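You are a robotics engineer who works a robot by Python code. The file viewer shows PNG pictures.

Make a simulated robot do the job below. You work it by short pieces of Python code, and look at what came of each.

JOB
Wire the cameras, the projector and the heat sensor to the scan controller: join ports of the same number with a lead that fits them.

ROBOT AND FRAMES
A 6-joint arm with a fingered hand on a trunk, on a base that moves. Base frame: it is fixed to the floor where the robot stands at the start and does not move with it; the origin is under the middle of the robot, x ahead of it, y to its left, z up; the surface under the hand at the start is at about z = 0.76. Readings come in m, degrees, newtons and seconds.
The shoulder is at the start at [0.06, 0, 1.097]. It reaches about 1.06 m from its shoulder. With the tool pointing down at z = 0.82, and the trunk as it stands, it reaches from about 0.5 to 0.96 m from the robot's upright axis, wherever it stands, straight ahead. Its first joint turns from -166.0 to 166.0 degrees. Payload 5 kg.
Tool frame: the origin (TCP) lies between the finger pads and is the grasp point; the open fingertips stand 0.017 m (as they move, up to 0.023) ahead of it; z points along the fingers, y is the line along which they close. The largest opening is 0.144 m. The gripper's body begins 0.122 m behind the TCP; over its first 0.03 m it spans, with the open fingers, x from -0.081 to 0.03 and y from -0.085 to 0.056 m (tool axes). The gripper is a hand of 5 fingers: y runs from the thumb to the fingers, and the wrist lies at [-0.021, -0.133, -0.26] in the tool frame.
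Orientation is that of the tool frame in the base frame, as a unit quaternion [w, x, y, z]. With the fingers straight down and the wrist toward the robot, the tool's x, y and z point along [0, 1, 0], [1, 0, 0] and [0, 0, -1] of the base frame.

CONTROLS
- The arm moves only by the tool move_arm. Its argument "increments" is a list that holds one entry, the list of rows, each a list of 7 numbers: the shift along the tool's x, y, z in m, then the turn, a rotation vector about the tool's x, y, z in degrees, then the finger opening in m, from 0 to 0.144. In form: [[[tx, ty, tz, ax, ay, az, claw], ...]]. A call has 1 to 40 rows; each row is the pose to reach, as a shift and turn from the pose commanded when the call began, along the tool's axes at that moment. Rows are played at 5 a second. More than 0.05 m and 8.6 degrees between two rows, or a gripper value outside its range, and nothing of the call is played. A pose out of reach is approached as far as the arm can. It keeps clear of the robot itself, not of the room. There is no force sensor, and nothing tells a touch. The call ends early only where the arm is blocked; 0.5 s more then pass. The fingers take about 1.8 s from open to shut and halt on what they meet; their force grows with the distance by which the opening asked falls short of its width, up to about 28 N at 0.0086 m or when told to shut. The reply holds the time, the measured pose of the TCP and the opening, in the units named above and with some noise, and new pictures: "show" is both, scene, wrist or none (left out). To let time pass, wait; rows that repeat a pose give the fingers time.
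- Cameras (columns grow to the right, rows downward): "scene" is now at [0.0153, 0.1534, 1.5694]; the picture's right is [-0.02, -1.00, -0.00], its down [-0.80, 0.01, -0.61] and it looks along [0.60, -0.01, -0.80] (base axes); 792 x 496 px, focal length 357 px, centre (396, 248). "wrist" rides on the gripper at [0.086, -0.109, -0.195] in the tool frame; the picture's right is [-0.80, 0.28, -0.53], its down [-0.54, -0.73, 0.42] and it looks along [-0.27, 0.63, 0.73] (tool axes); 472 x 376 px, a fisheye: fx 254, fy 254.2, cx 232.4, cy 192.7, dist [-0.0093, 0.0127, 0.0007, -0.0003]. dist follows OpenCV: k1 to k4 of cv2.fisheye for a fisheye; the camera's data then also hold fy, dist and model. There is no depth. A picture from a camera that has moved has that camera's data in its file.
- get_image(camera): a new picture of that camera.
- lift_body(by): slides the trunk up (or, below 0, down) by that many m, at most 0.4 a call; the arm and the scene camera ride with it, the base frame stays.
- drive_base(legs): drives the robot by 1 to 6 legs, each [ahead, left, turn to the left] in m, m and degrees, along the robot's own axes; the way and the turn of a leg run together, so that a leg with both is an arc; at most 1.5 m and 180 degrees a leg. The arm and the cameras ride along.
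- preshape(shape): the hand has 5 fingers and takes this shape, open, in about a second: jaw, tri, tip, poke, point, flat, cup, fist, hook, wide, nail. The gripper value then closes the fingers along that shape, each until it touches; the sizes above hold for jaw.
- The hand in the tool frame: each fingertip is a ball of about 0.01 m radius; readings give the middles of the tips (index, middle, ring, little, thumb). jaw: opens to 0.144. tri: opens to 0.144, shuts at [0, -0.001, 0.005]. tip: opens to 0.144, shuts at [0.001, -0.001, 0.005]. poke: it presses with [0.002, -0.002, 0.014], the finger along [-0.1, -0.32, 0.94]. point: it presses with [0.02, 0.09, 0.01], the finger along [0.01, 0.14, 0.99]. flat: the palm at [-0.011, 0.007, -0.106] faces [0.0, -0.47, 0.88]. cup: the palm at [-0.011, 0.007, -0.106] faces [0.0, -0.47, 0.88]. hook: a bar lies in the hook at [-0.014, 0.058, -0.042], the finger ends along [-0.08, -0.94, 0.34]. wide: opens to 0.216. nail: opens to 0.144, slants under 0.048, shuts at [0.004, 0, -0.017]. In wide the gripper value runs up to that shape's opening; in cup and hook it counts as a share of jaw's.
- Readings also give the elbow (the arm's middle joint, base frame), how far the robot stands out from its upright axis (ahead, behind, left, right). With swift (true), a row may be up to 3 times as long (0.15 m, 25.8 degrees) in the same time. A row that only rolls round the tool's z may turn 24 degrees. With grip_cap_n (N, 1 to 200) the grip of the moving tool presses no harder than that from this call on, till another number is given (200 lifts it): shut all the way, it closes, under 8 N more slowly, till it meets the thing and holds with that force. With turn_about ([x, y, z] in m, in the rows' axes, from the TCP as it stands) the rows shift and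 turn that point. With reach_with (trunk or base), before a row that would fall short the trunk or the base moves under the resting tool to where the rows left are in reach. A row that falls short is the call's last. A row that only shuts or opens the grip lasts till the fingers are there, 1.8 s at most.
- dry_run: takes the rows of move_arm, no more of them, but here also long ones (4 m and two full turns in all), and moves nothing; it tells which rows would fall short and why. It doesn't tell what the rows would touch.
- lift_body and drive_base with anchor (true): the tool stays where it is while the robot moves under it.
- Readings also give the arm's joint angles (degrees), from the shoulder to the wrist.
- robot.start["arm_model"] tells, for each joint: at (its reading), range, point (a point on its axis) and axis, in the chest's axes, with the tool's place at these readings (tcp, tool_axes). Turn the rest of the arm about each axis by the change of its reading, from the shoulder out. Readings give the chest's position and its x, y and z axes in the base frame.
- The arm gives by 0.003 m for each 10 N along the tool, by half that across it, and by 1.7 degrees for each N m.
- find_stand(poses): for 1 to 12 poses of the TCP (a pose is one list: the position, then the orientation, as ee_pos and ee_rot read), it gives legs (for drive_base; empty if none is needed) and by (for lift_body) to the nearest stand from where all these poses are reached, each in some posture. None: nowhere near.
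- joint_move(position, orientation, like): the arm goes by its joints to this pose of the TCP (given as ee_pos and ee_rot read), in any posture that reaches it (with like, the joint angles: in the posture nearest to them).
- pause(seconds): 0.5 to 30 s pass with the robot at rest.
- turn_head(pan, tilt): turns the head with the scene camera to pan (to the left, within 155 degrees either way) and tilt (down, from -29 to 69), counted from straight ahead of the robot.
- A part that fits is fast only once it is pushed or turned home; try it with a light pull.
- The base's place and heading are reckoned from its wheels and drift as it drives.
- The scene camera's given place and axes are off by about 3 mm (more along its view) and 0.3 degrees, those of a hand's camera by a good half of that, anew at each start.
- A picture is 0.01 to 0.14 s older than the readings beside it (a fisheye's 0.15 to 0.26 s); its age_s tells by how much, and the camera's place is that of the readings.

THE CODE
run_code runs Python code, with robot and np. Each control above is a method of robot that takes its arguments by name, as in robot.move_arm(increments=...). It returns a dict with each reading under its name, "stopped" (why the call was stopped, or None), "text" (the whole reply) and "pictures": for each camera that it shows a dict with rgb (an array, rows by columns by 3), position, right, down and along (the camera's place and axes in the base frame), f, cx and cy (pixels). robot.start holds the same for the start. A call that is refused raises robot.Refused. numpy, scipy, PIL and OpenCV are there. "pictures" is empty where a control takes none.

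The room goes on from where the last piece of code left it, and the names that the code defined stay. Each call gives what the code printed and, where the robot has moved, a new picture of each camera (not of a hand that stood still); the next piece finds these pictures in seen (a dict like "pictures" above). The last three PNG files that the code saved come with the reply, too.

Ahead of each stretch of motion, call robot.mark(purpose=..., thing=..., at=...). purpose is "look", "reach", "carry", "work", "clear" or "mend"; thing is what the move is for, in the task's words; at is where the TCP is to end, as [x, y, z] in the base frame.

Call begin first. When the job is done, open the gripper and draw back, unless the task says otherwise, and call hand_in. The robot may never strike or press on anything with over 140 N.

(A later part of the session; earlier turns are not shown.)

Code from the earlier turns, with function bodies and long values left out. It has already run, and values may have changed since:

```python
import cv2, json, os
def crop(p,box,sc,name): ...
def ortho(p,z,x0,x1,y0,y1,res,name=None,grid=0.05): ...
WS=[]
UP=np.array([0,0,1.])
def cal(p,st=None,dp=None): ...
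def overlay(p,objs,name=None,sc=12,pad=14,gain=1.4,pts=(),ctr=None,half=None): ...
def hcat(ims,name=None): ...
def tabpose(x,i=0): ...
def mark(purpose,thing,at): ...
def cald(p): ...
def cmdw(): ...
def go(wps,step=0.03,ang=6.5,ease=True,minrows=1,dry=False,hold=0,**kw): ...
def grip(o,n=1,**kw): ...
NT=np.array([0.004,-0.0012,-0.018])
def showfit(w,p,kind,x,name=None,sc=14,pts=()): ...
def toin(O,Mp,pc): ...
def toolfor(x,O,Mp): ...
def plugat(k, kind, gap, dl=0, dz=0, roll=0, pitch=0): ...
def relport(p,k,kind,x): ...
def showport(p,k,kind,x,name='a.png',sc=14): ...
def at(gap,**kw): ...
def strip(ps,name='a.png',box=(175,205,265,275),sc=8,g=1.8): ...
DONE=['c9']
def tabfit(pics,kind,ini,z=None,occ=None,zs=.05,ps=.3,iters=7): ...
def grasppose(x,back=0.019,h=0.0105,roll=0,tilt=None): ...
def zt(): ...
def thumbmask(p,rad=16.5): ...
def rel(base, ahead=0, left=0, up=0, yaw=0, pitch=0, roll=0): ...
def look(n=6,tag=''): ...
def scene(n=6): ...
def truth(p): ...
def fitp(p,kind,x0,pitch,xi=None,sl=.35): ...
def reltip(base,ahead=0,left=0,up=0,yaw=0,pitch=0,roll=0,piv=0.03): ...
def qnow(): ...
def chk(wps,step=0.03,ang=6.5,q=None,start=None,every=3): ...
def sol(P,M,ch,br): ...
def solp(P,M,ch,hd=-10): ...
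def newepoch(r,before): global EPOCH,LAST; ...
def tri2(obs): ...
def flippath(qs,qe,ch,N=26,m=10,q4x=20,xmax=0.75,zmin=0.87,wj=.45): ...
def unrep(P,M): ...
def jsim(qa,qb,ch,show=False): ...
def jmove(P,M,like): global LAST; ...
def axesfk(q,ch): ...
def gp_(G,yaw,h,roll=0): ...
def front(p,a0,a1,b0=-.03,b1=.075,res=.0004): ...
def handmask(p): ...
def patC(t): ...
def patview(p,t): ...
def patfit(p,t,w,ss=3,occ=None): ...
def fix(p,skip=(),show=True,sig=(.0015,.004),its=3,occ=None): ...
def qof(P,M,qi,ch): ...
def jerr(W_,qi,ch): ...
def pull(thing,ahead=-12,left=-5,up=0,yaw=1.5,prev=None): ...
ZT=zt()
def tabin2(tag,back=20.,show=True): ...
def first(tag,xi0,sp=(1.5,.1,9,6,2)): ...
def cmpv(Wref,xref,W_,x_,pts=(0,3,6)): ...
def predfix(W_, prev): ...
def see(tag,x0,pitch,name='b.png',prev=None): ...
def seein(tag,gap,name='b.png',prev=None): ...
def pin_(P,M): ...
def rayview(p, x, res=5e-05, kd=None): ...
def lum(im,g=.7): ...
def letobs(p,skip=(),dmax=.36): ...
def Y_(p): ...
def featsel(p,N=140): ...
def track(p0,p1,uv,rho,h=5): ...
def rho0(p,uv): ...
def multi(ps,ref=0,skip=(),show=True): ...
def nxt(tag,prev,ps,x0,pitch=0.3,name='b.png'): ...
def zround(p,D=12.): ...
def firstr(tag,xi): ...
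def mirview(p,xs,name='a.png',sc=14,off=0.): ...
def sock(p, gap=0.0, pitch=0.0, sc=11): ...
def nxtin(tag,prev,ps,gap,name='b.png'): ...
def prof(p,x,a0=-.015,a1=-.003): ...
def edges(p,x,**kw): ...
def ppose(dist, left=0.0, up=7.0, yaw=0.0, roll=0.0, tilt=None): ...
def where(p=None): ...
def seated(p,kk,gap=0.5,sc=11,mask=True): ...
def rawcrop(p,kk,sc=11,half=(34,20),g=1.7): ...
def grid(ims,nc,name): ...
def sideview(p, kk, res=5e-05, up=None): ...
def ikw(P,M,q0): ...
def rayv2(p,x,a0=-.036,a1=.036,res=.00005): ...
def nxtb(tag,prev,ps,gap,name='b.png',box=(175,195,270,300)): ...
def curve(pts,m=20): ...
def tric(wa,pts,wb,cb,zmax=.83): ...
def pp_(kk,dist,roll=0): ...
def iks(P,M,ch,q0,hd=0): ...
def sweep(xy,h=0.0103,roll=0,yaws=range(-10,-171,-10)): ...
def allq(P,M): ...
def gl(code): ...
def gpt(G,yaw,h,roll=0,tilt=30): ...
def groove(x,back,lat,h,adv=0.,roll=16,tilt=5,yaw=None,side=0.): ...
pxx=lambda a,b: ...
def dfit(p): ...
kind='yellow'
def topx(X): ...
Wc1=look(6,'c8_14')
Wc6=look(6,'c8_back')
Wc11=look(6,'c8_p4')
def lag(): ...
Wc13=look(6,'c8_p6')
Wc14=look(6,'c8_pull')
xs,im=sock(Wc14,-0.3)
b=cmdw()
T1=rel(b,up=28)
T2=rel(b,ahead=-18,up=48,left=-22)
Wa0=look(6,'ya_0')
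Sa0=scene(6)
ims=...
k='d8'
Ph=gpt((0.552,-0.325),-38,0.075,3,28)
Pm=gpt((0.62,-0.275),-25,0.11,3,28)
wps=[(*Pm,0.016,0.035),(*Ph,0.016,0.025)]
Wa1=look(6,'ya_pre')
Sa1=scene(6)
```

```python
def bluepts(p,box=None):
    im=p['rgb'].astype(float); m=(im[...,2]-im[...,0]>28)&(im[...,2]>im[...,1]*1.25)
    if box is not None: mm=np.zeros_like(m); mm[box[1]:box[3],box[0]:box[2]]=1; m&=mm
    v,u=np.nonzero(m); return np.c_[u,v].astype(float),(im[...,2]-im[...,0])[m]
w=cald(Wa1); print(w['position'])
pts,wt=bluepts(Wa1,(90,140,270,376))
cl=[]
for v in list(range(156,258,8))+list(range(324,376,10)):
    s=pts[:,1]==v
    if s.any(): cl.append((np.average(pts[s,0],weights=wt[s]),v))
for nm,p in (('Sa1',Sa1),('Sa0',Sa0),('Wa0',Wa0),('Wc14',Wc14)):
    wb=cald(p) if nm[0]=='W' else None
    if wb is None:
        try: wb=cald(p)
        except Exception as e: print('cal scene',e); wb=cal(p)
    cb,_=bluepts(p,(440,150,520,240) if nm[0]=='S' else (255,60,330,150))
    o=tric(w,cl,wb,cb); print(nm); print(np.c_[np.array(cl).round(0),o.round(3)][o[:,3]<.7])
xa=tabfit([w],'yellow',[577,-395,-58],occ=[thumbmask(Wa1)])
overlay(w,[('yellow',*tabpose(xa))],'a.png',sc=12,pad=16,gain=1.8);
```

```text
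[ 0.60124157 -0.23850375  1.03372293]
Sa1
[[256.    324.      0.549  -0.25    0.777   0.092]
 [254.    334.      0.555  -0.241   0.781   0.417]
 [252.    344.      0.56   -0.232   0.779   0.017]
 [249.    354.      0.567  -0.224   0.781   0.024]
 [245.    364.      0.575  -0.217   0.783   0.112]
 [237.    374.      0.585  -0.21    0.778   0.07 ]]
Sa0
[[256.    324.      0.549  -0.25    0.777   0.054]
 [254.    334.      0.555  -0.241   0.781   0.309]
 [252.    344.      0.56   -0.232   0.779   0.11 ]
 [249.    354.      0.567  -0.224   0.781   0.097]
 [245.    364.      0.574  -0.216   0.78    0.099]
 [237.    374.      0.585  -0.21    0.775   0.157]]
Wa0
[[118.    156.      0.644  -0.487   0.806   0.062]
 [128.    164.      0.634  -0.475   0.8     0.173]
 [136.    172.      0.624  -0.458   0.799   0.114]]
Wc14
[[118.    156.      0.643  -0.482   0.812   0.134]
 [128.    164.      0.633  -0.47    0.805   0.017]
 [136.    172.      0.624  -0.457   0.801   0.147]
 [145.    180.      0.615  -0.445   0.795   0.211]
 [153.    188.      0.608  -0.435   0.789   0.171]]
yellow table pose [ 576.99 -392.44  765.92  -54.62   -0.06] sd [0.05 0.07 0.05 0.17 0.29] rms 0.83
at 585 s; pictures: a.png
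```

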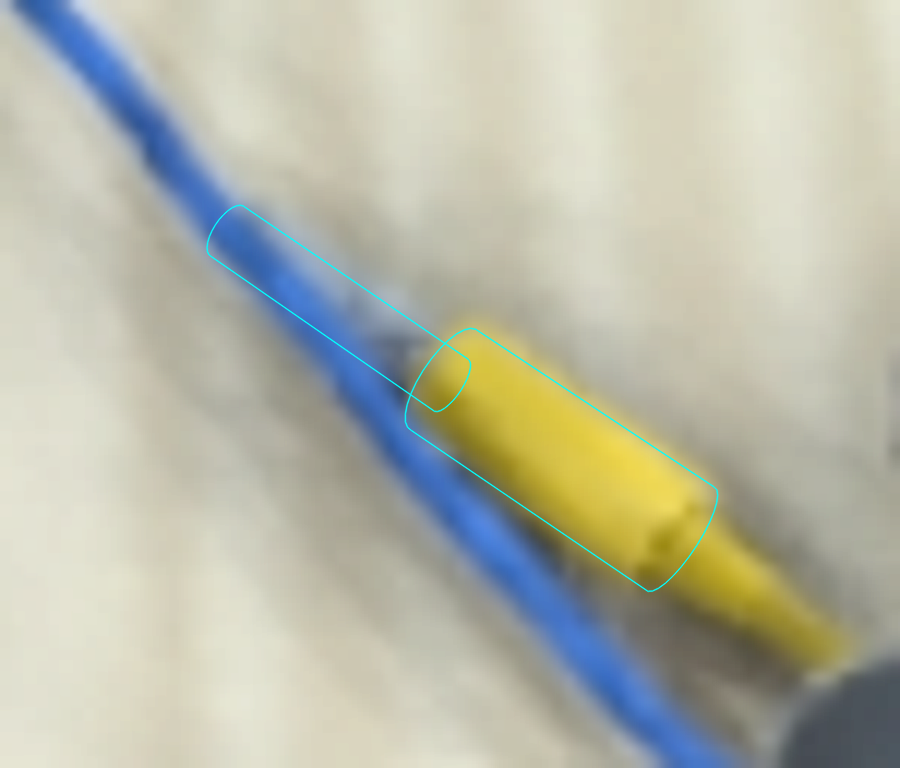

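```python
def bluemask(p,d=1):
    im=p['rgb'].astype(float); m=((im[...,2]-im[...,0]>22)&(im[...,2]>im[...,1]*1.2)).astype(np.uint8); return cv2.dilate(m,np.ones((2*d+1,2*d+1),np.uint8))>0
xa=tabfit([w],'yellow',[577.5,-395,-57],occ=[thumbmask(Wa1)|bluemask(Wa1)])
Ph=grasppose(xa,back=0.031,h=0.036,roll=5)
wps=[(*Ph,0.018,0.02)]
chk(wps)
mark('reach','yellow lead plug (second end)',Ph[0]+Ph[1]@NT)
r=go(wps,hold=1)
Wa2=look(6,'ya_hov'); Wa2['dp']=np.zeros(6); fix(Wa2); truth(Wa2)
w=cald(Wa2); xa2=tabfit([w],'yellow',xa[[0,1,3]],occ=[thumbmask(Wa2)|bluemask(Wa2)])
print('in hand',toin(*tabpose(xa2),w).round(2))
overlay(w,[('yellow',*tabpose(xa2))],'a.png',sc=10,pad=28,gain=1.8);
cb,_=bluepts(Wa2,(60,100,270,376)); print(tric(cald(Wa1),cl[4:13],w,cb).round(3))
```

```text
yellow table pose [ 576.28 -392.99  765.92  -56.54    0.02] sd [0.08 0.09 0.05 0.27 0.3 ] rms 0.49
0 [ 0.557 -0.334  0.812] [ -9.   8.   0. 115. -69.  89. 141.] 
3 [ 0.562 -0.368  0.782] [ -4.  16.   0. 110. -67.  92. 150.] 
4 [ 0.563 -0.372  0.778] [ -4.  17.   0. 109. -67.  93. 150.] 
rows 5 max joint step 3.3
t 585.9 stopped None pos [0.5604, -0.3778, 0.7771] open 0.0176 tips [0.0043, 0.0195, -0.0158] [0.003, -0.0205, -0.0183] q [-3.8, 16.4, 0.0, 109.4, -66.8, 92.3, 150.2] trunk [-0.293, 0.297]
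  meas-cmd mm [-1.2  0.1 -1.1] deg [-0.01  0.26  0.58]
fix: too few
true-cmd (ahead,left,up) [-1.14 -1.02  0.64] rot [-0.06  0.21  0.45]
yellow table pose [ 576.79 -393.35  765.92  -56.53   -0.01] sd [0.07 0.07 0.05 0.29 0.3 ] rms 0.45
in hand [ 31.68  -0.82 -30.58  -0.43   0.13  -4.81]
[[ 0.607 -0.407  0.824  0.031]
 [ 0.602 -0.418  0.792  0.05 ]
 [ 0.598 -0.381  0.828  0.009]
 [ 0.591 -0.39   0.795  0.029]
 [ 0.586 -0.388  0.779  0.048]
 [ 0.583 -0.372  0.785  0.057]
 [ 0.576 -0.373  0.76   1.233]
 [ 0.571 -0.36   0.76  14.837]
 [ 0.565 -0.347  0.76  29.017]]
at 586 s; pictures: scene, wrist, a.png
```

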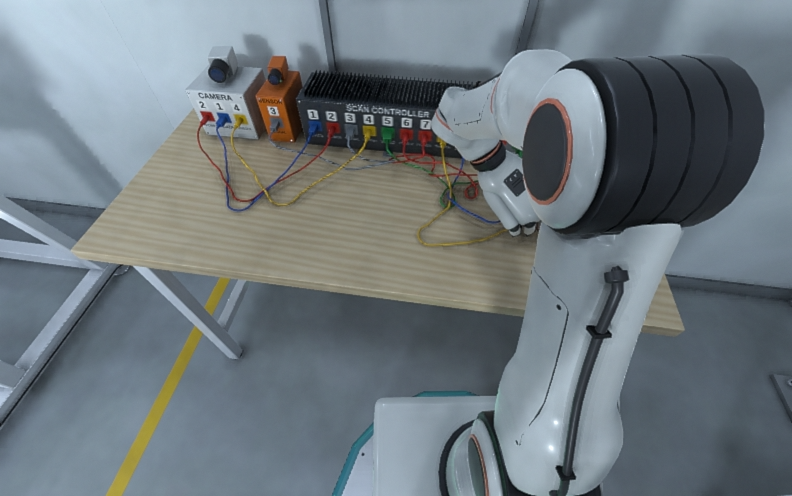

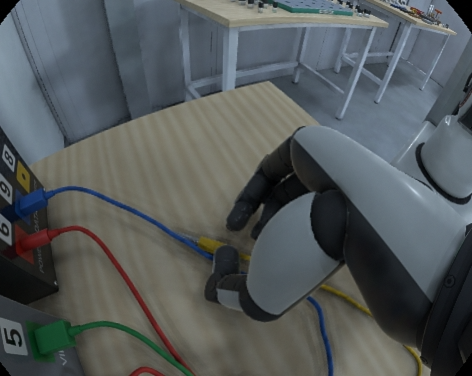

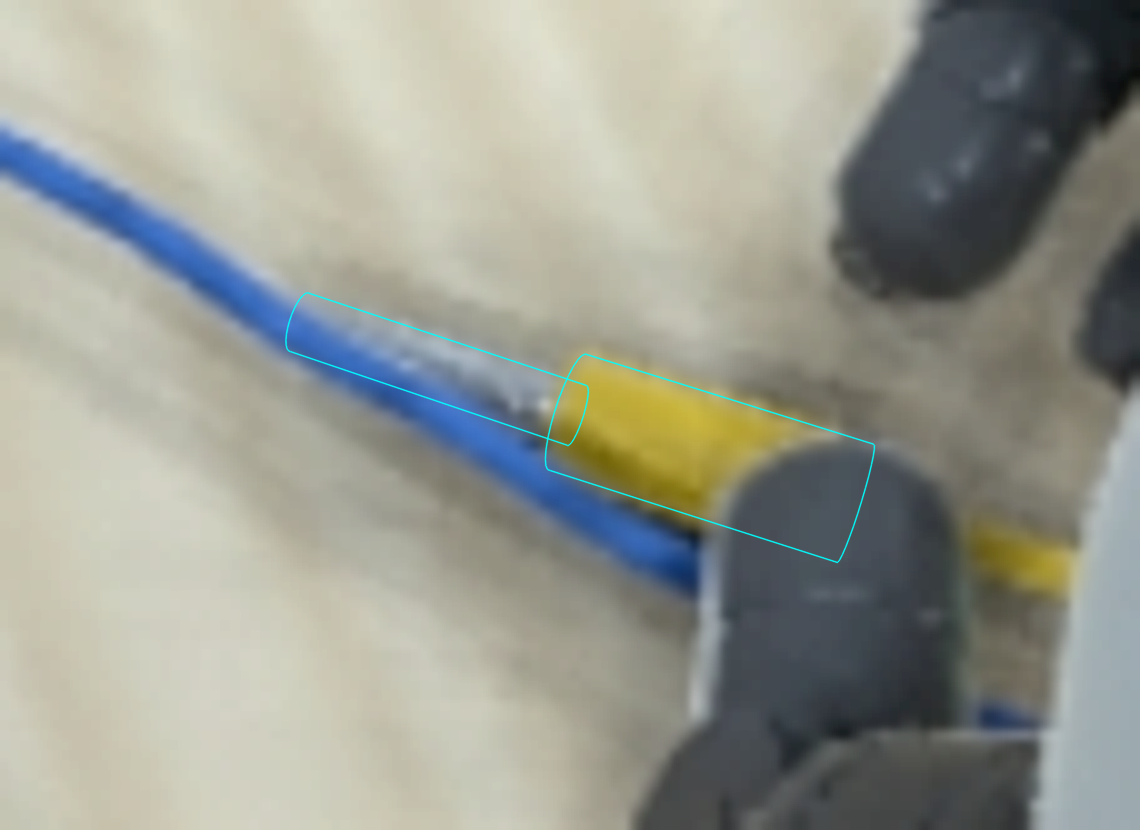

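```python
d=truth(Wa2); off=np.array([d[0],d[1],0])*0.5; O,Mp=tabpose(xa2); off+=Mp[:,1]*0.0014
G=grasppose(xa2,back=0.023,h=0.0112,roll=5); G=(G[0]-off,G[1])
G1=grasppose(xa2,back=0.024,h=0.025,roll=5); G1=(G1[0]-off,G1[1])
mark('reach','yellow lead plug (second end)',G[0]+G[1]@NT)
r=go([(*G1,0.018,0.010),(*G,0.018,0.007)],hold=1)
Wa3=look(6,'ya_down'); Wa3['dp']=np.zeros(6); fix(Wa3); truth(Wa3)
w=cald(Wa3); xa3=tabfit([w],'yellow',xa2[[0,1,3]],occ=[thumbmask(Wa3)|bluemask(Wa3)])
print('in hand',toin(*tabpose(xa3),w).round(2))
overlay(w,[('yellow',*tabpose(xa3))],'a.png',sc=10,pad=28,gain=1.8);
```

```text
true-cmd (ahead,left,up) [-1.14 -1.02  0.64] rot [-0.06  0.21  0.45]
t 587.4 stopped None pos [0.5649, -0.3839, 0.7554] open 0.0184 tips [0.0043, 0.0195, -0.0158] [0.003, -0.0205, -0.0183] q [-3.1, 18.9, 0.0, 109.5, -66.4, 89.1, 152.8] trunk [-0.293, 0.297]
  meas-cmd mm [-1.1  1.4  2. ] deg [-0.15  0.07  0.68]
fix: too few
true-cmd (ahead,left,up) [-0.89  0.2   4.56] rot [-0.07  0.    0.61]
yellow table pose [ 576.13 -393.91  765.91  -56.86    0.03] sd [0.04 0.05 0.05 0.17 0.29] rms 0.45
in hand [23.84 -0.41 -9.69 -0.94  0.06 -4.95]
at 587 s; pictures: scene, wrist, a.png
```

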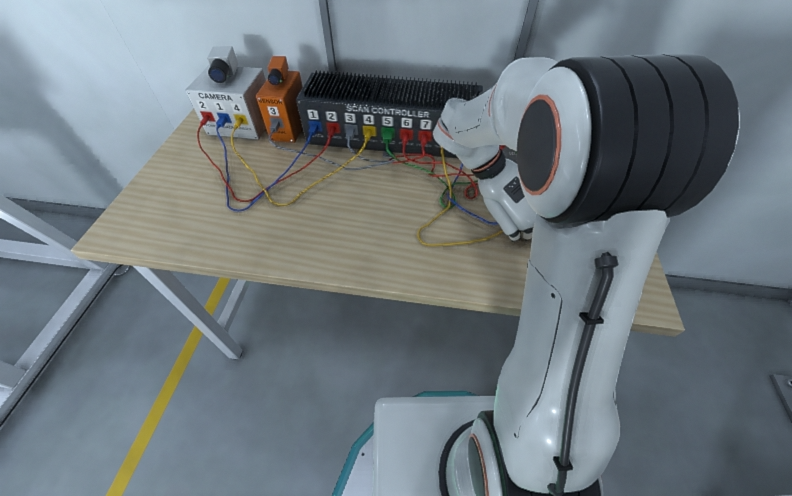

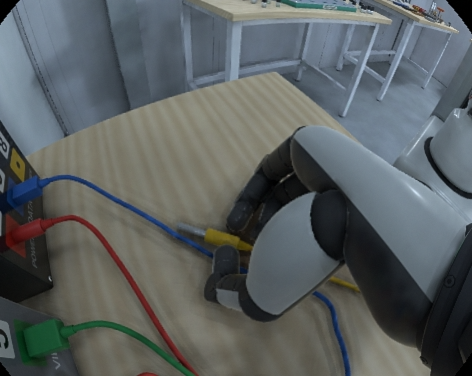

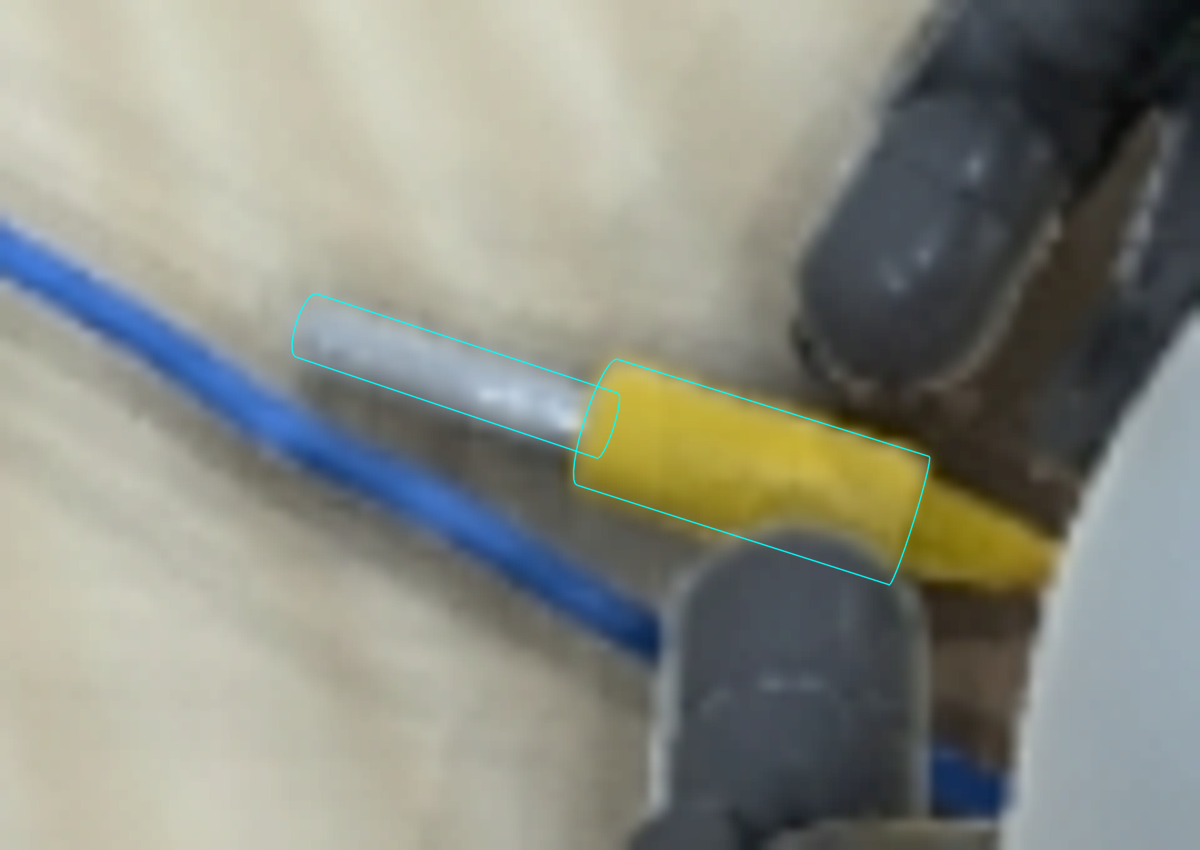

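```python
r=grip(0.0,1,grip_cap_n=13)
Wa4=look(6,'ya_shut'); Wa4['dp']=np.zeros(6); fix(Wa4); truth(Wa4)
w=cald(Wa4); xa4=tabfit([w],'yellow',xa3[[0,1,3]],occ=[thumbmask(Wa4)|bluemask(Wa4)],zs=.01,ps=.1)
xi=toin(*tabpose(xa4),w); print('in hand',xi.round(2),'z from opening',zround(Wa4,12.2))
overlay(w,[('yellow',*tabpose(xa4))],'a.png',sc=10,pad=28,gain=1.8);
for RL in (8,11,13):
    T=toolfor(xi,*plugat('d8','yellow',-0.0295,roll=RL+xi[5])); print(RL,ikw(*T,qnow()))
    T=toolfor(xi,*plugat('d8','yellow',0.014,roll=RL+xi[5])); print(RL,ikw(*T,qnow()))
```

```text
t 588.5 stopped None pos [0.5665, -0.3832, 0.7564] open 0.0073 tips [0.0044, 0.0104, -0.0155] [0.0039, -0.0168, -0.0179] q [-3.2, 19.0, 0.0, 109.3, -66.2, 89.1, 152.8] trunk [-0.293, 0.297]
  meas-cmd mm [0.5 2.1 3. ] deg [ 0.09 -0.08  0.49]
fix: too few
true-cmd (ahead,left,up) [-1.26  2.8   2.8 ] rot [0.09 0.06 0.52]
yellow table pose [ 576.97 -390.69  765.92  -62.12   -0.01] sd [0.05 0.05 0.01 0.18 0.1 ] rms 0.62
in hand [23.92  2.88 -8.18 -6.08  0.63 -4.98] z from opening -8.529214500761489
8 (array([ 25.,  18.,   0., 102., -47.,  35., 100.]), 0.0)
8 (array([ 27.,  12.,   0., 110., -48.,  32., 101.]), 0.0)
11 (array([ 27.,  18.,   0., 101., -40.,  35.,  94.]), 0.0)
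11 (array([ 28.,  12.,   0., 109., -40.,  32.,  95.]), 0.0)
13 (array([ 27.,  18.,   0., 100., -36.,  35.,  90.]), 0.0)
13 (array([ 29.,  12.,   0., 108., -35.,  32.,  90.]), 0.0)
at 589 s; pictures: scene, wrist, a.png
```

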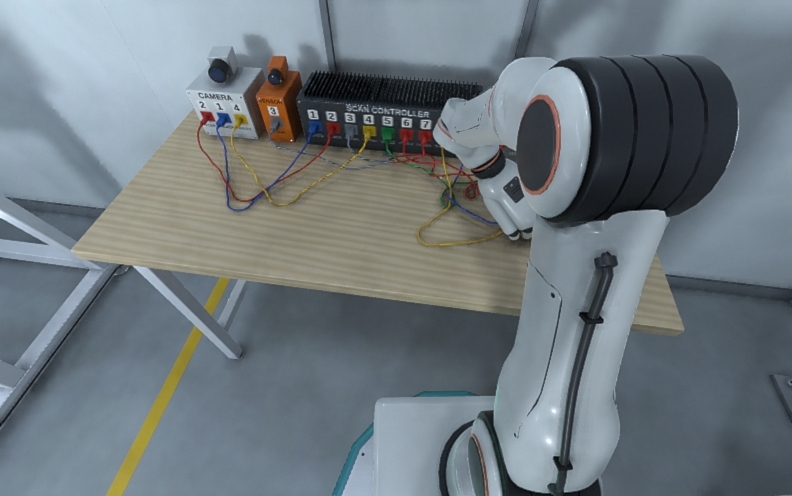

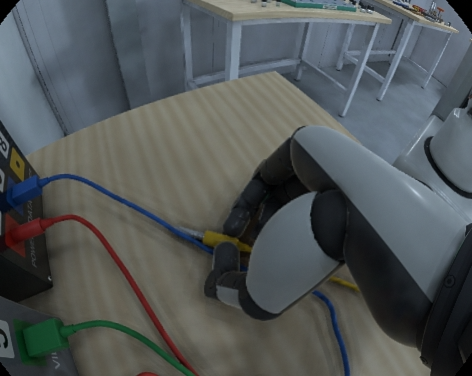

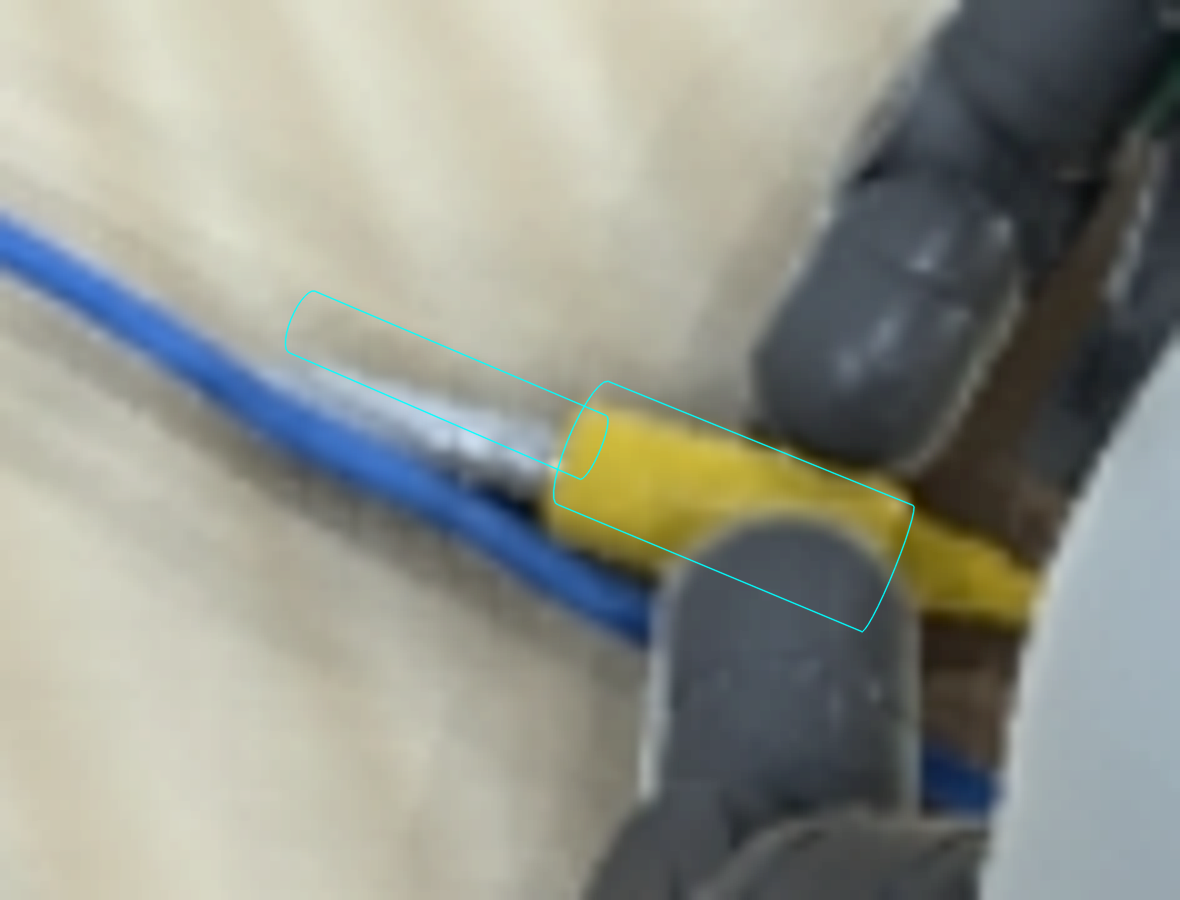

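```python
xa4=tabfit([w],'yellow',[580.0,-391,-56.5],occ=[thumbmask(Wa4)|bluemask(Wa4)],zs=.01,ps=.1)
xi=toin(*tabpose(xa4),w); print('in hand',xi.round(2))
overlay(w,[('yellow',*tabpose(xa4))],'a.png',sc=10,pad=28,gain=1.8);
xi_=np.array([xi[0],1.2,-8.5,xi[3],1.0,xi[5]])
RL=12; TA=toolfor(xi_,*plugat(k,kind,0.014,roll=RL+xi[5]))
O,Mp=tabpose(xa4); b=cmdw(); ax=Mp[:,0]*[1,1,0]; lf=Mp[:,1]
W1=(b[0]-lf*0.001+UP*0.008,b[1]); W2=(b[0]-ax*0.002-lf*0.014+UP*0.030,b[1])
W3=gpt((0.575,-0.47),-34,0.078,9,30); W4=rel(TA,ahead=-22,up=16,left=4,yaw=-3)
wps=[(*W1,0.0,0.008),(*W2,0.0,0.014),(*W3,0.0,0.025),(*W4,0.0,0.022),(*TA,0.0,0.012)]
chk(wps,every=2)
p=[q_ for q_ in WS if q_['tag'].startswith('d6')]; print([q_['tag'] for q_ in p])
k='d6'
for q_ in p: truth(q_); where(q_)
k='d8'
```

```text
yellow table pose [ 579.48 -389.41  765.92  -54.01    0.01] sd [0.04 0.04 0.01 0.15 0.1 ] rms 0.54
in hand [24.14  2.29 -8.14  2.   -0.06 -5.02]
0 [ 0.567 -0.379  0.756] [ -3.  19.   0. 109. -66.  89. 153.] 
2 [ 0.557 -0.383  0.777] [ -3.  16.   0. 110. -67.  91. 150.] 
4 [ 0.559 -0.406  0.799] [  1.  10.   0. 114. -67.  84. 145.] 
6 [ 0.574 -0.456  0.817] [  9.   6.   0. 116. -66.  71. 136.] 
8 [ 0.594 -0.497  0.823] [ 17.   6.   0. 115. -61.  57. 125.] 
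10 [ 0.621 -0.53   0.825] [ 23.   9.   0. 110. -51.  47. 110.] 
12 [ 0.641 -0.541  0.819] [ 25.  12.   0. 107. -47.  43. 103.] 
14 [ 0.649 -0.543  0.809] [ 25.  13.   0. 106. -46.  41. 103.] 
rows 15 max joint step 8.0
['d6_14', 'd6_2', 'd6_1', 'd6_in', 'd6_in2', 'd6_home', 'd6_pull', 'd6_up']
true-cmd (ahead,left,up) [-0.11  0.93  1.21] rot [-0.15  0.23 -0.12]
pinch [-41.12   6.26   9.34] ypr [ -1.72  -0.45 -14.17]
true-cmd (ahead,left,up) [-0.14  1.42 -0.71] rot [ 0.12 -0.04  0.05]
pinch [-30.43   2.05   6.44] ypr [ -0.35  -0.21 -13.57]
true-cmd (ahead,left,up) [-0.37  1.24 -0.88] rot [ 0.08 -0.07  0.05]
pinch [-29.85   1.62   8.07] ypr [ -0.35  -0.18 -13.6 ]
true-cmd (ahead,left,up) [-1.72 -0.39  0.19] rot [ 0.05 -0.19 -0.02]
pinch [-24.21   0.29   9.34] ypr [ -0.42  -0.06 -13.63]
true-cmd (ahead,left,up) [-3.16 -1.11  0.12] rot [ 0.14 -0.17 -0.21]
pinch [-17.15   1.96   8.36] ypr [ -0.6   -0.08 -13.55]
true-cmd (ahead,left,up) [-5.73 -1.91  0.01] rot [ 0.17 -0.18 -0.24]
pinch [-17.11   2.07   8.25] ypr [ -0.64  -0.07 -13.52]
true-cmd (ahead,left,up) [1.75 1.11 0.33] rot [ 0.04 -0.15  0.16]
pinch [-19.74   1.59   8.87] ypr [ -0.24  -0.1  -13.65]
true-cmd (ahead,left,up) [ 0.64  0.65 -0.83] rot [ 0.06 -0.09  0.01]
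pinch [-22.84   7.13  35.71] ypr [ -0.39  -0.16 -13.63]
at 589 s; pictures: a.png
```

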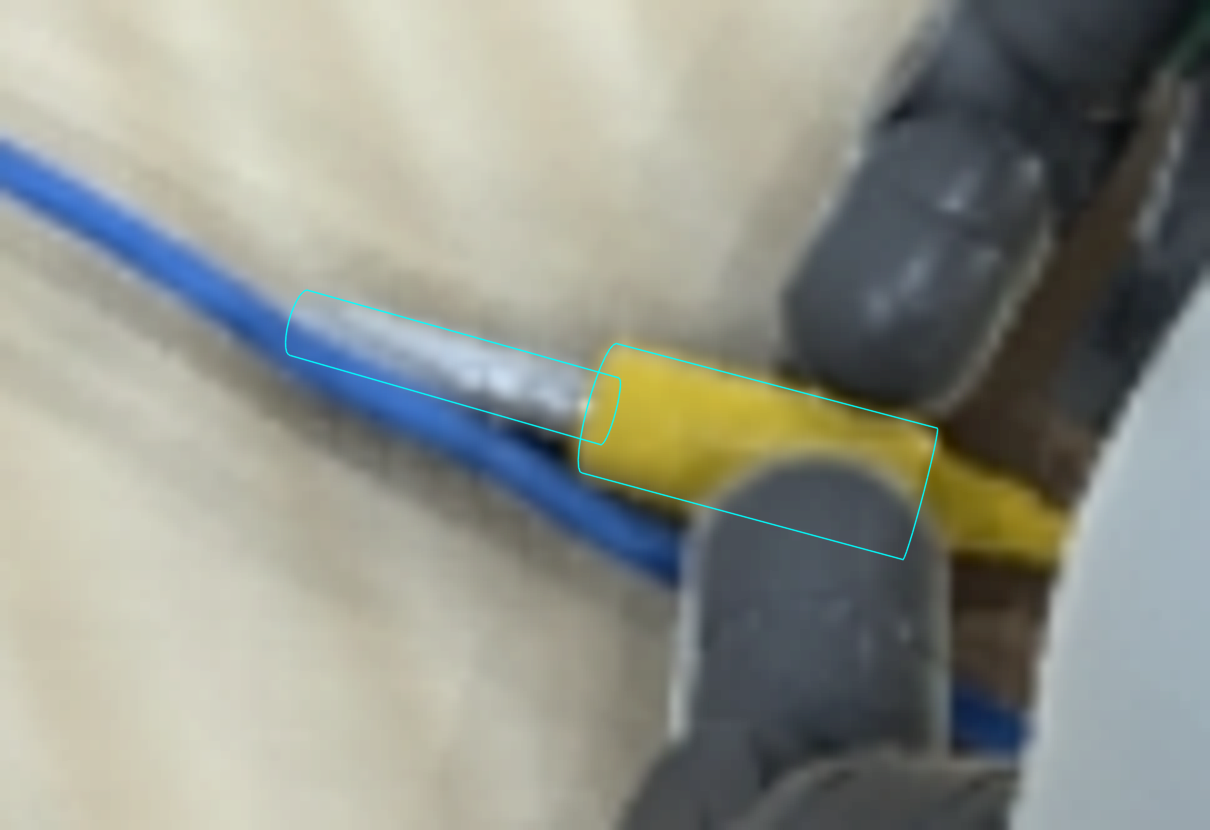

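```python
mark('carry','yellow lead plug to camera port 8',TA[0]+TA[1]@NT)
r=go(wps[:2],grip_cap_n=16)
Wa5=look(4,'ya_lift'); Wa5['dp']=np.zeros(6)
x=fitp(Wa5,kind,xi_,1.0,sl=3)
showfit(cald(Wa5),Wa5,kind,x,sc=10)
strip([Wa4,Wa5],'a.png',box=(150,190,280,290),sc=7)
```

```text
t 589.9 stopped None pos [0.5534, -0.391, 0.7836] open 0.0043 tips [0.0044, 0.0104, -0.0155] [0.0038, -0.0158, -0.0187] q [-2.3, 14.7, 0.0, 110.8, -67.0, 91.4, 149.3] trunk [-0.293, 0.297]
  meas-cmd mm [-0.   0.8  0.2] deg [0.05 0.07 0.45]
in hand [24.17  1.75 -8.5   2.61  0.99 -5.04] rms 0.41 du -4.97
at 590 s; pictures: scene, wrist, a.png
```

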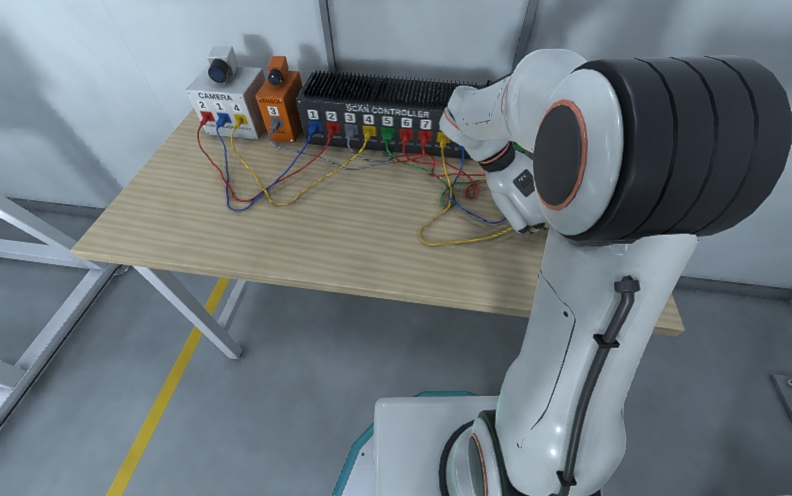

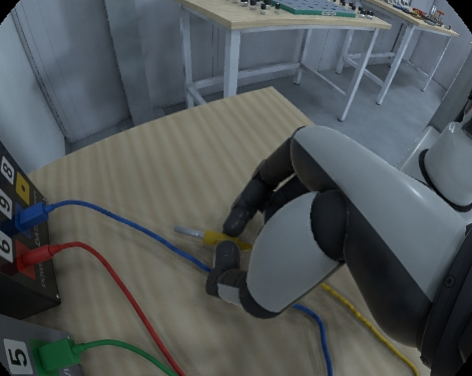

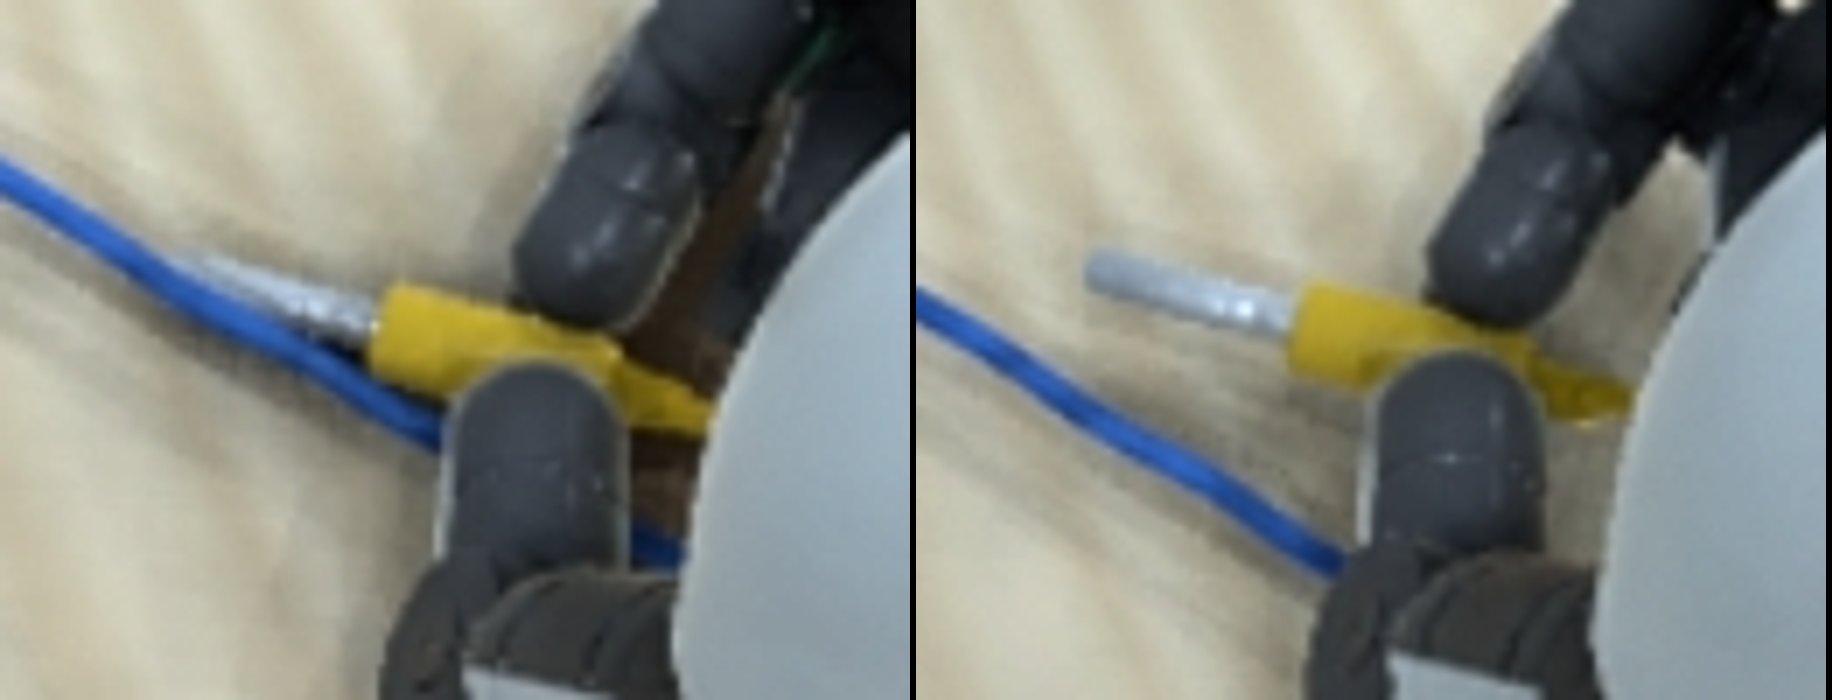

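```python
xi=x.copy(); TA=toolfor(xi,*plugat(k,kind,0.014,dl=-0.001,roll=RL+xi[5])); W4=rel(TA,ahead=-22,up=16,left=4,yaw=-3)
mark('carry','yellow lead plug to camera port 8',TA[0]+TA[1]@NT)
r=go([(*W3,0.0,0.025),(*W4,0.0,0.022),(*TA,0.0,0.012)],hold=1,grip_cap_n=16); where()
Wd1=look(6,'d8_14'); Wd1['dp']=np.zeros(6); fix(Wd1); truth(Wd1); Sd1=scene(6)
PT=1.0; x=fitp(Wd1,kind,xi,PT,sl=3); relport(Wd1,k,kind,x); showport(Wd1,k,kind,x,'b.png',sc=12)
strip([Wa5,Wd1],'a.png',box=(165,205,265,270),sc=9)
```

```text
t 592.8 stopped None pos [0.6494, -0.5501, 0.8094] open 0.005 tips [0.0044, 0.0104, -0.0155] [0.0038, -0.0158, -0.0187] q [25.4, 13.4, 0.0, 106.0, -46.2, 41.3, 102.6] trunk [-0.293, 0.297]
  meas-cmd mm [2.5 1.1 0.4] deg [ 0.05 -0.13  0.3 ]
pinch [-67.6   -4.48   7.95] ypr [-2.34 -1.51 11.95]
fix d8_14 6 dp [-0.86 -0.68  0.36] [0.11 0.16 0.06] pinch sd [0.05 0.04 0.11] px rms 0.02 []
true-cmd (ahead,left,up) [ 0.74 -0.39  0.36] rot [0.08 0.02 0.16]
in hand [23.81  2.03 -8.51  0.68  1.   -5.06] rms 0.46 du -4.87
tip: ahead -13.65 left -2.71 up 0.04  ypr [-1.73 -0.42  6.98]
at 593 s; pictures: scene, wrist, b.png, a.png
```

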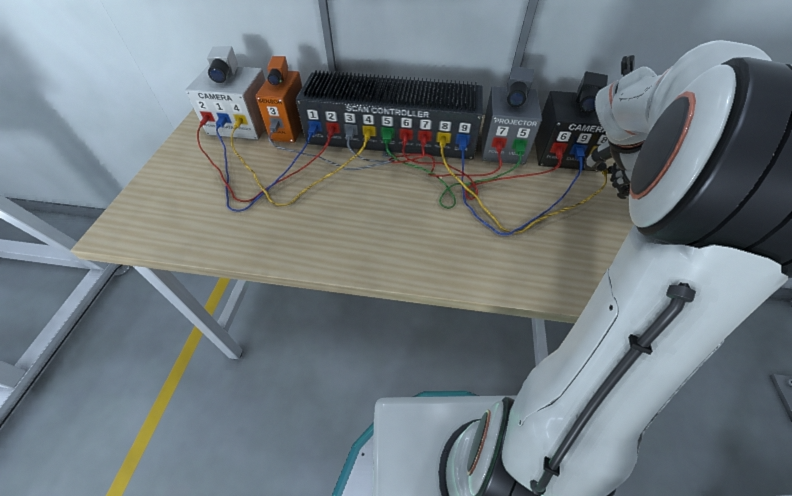

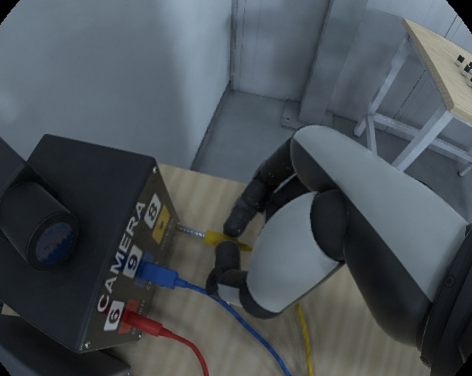

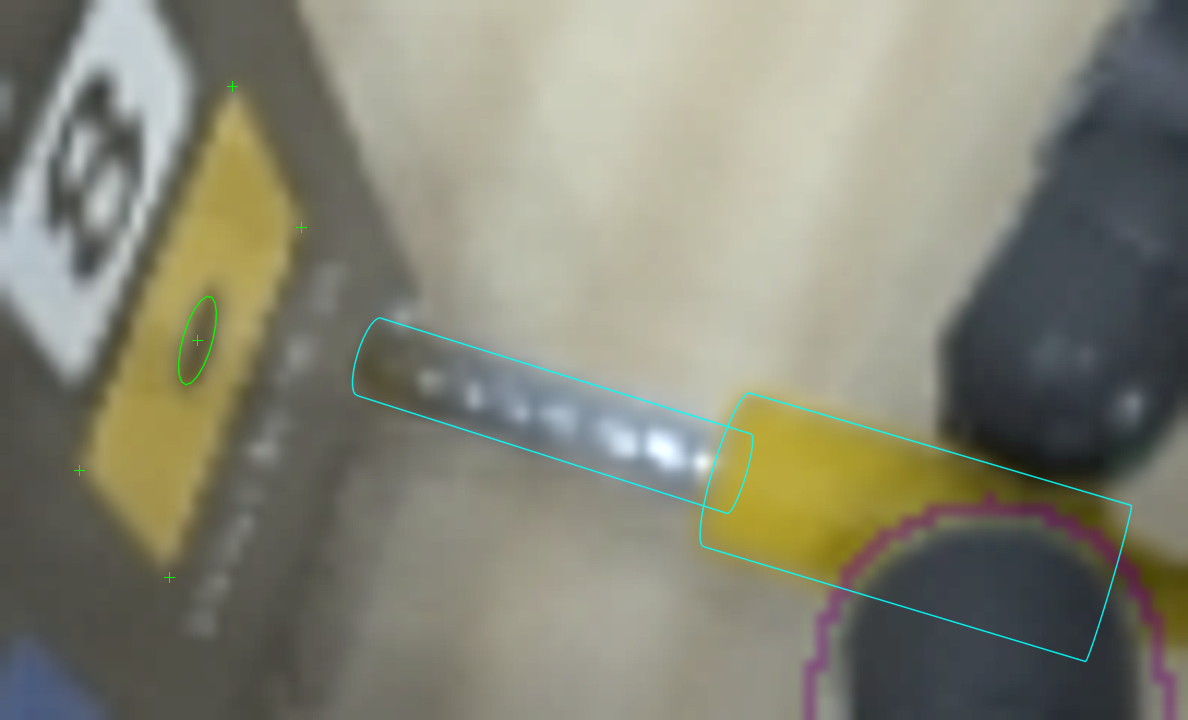

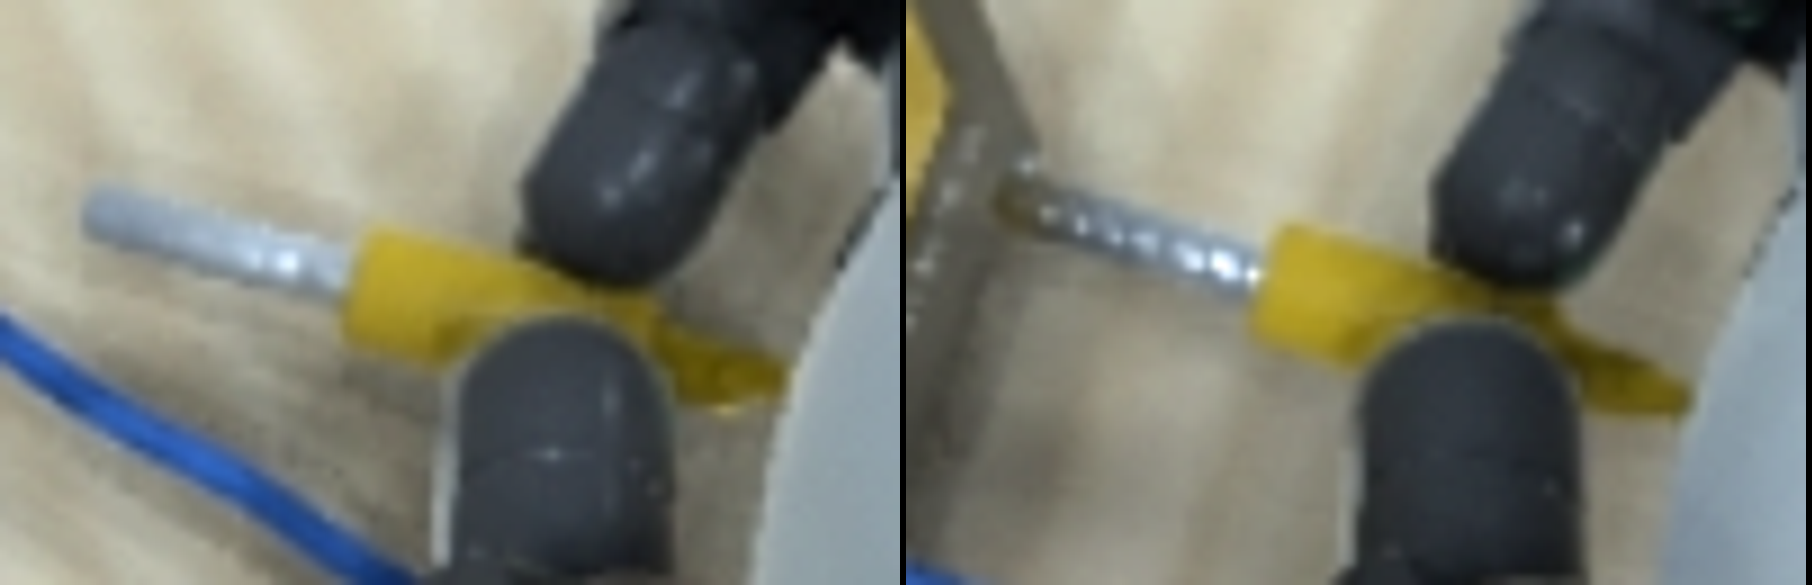

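```python
x0=xi.copy(); x0[2]=-8.8; PT=1.2
x=fitp(Wd1,kind,x0,PT,sl=3); O,Mp=relport(Wd1,k,kind,x); REF=(O,Mp,cmdw()); xc=x.copy()
T=at(0.002,roll=12+x[5]); T=reltip(T,yaw=-0.7)
r=go([(*T,0.0)],step=0.005,hold=1); where()
Wd2=look(6,'d8_2'); Wd2['dp']=np.zeros(6); predfix(Wd2,Wd1); multi([Wd1,Wd2],ref=0)
x=fitp(Wd2,kind,xc,PT,sl=3); O,Mp=relport(Wd2,k,kind,x); showport(Wd2,k,kind,x,'b.png',sc=14)
Sd2=scene(8); crop(Sd2,(560,115,640,200),12,'a.png')
```

```text
in hand [23.88  1.87 -8.8   0.78  1.2  -5.06] rms 0.46 du -4.87
tip: ahead -13.59 left -2.75 up -0.08  ypr [-1.67 -0.2   6.98]
t 594.1 stopped None pos [0.6604, -0.5521, 0.8093] open 0.0042 tips [0.0044, 0.0104, -0.0155] [0.0038, -0.0158, -0.0187] q [25.1, 14.9, 0.0, 104.0, -45.5, 41.5, 101.2] trunk [-0.293, 0.297]
  meas-cmd mm [ 1.8 -0.4  0.4] deg [0.28 0.34 0.24]
pinch [-55.97  -2.92   7.85] ypr [-1.38 -1.31 11.91]
used [121] med|e| 0.16 letter med 0.75 [6, 6]
d8_14 sd [0.06 0.04 0.14] true-cmd (ahead,left,up) [ 0.66 -0.35  0.45] rot [0.18 0.06 0.17]
d8_2 sd [0.06 0.04 0.13] true-cmd (ahead,left,up) [-0.24 -0.91 -0.04] rot [ 0.27  0.24 -0.07]
in hand [23.94  1.89 -8.81 -0.09  1.19 -5.08] rms 0.48 du -4.89
tip: ahead -2.93 left -1.78 up -0.78  ypr [-1.78 -0.42  7.09]
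at 594 s; pictures: scene, wrist, b.png, a.png
```

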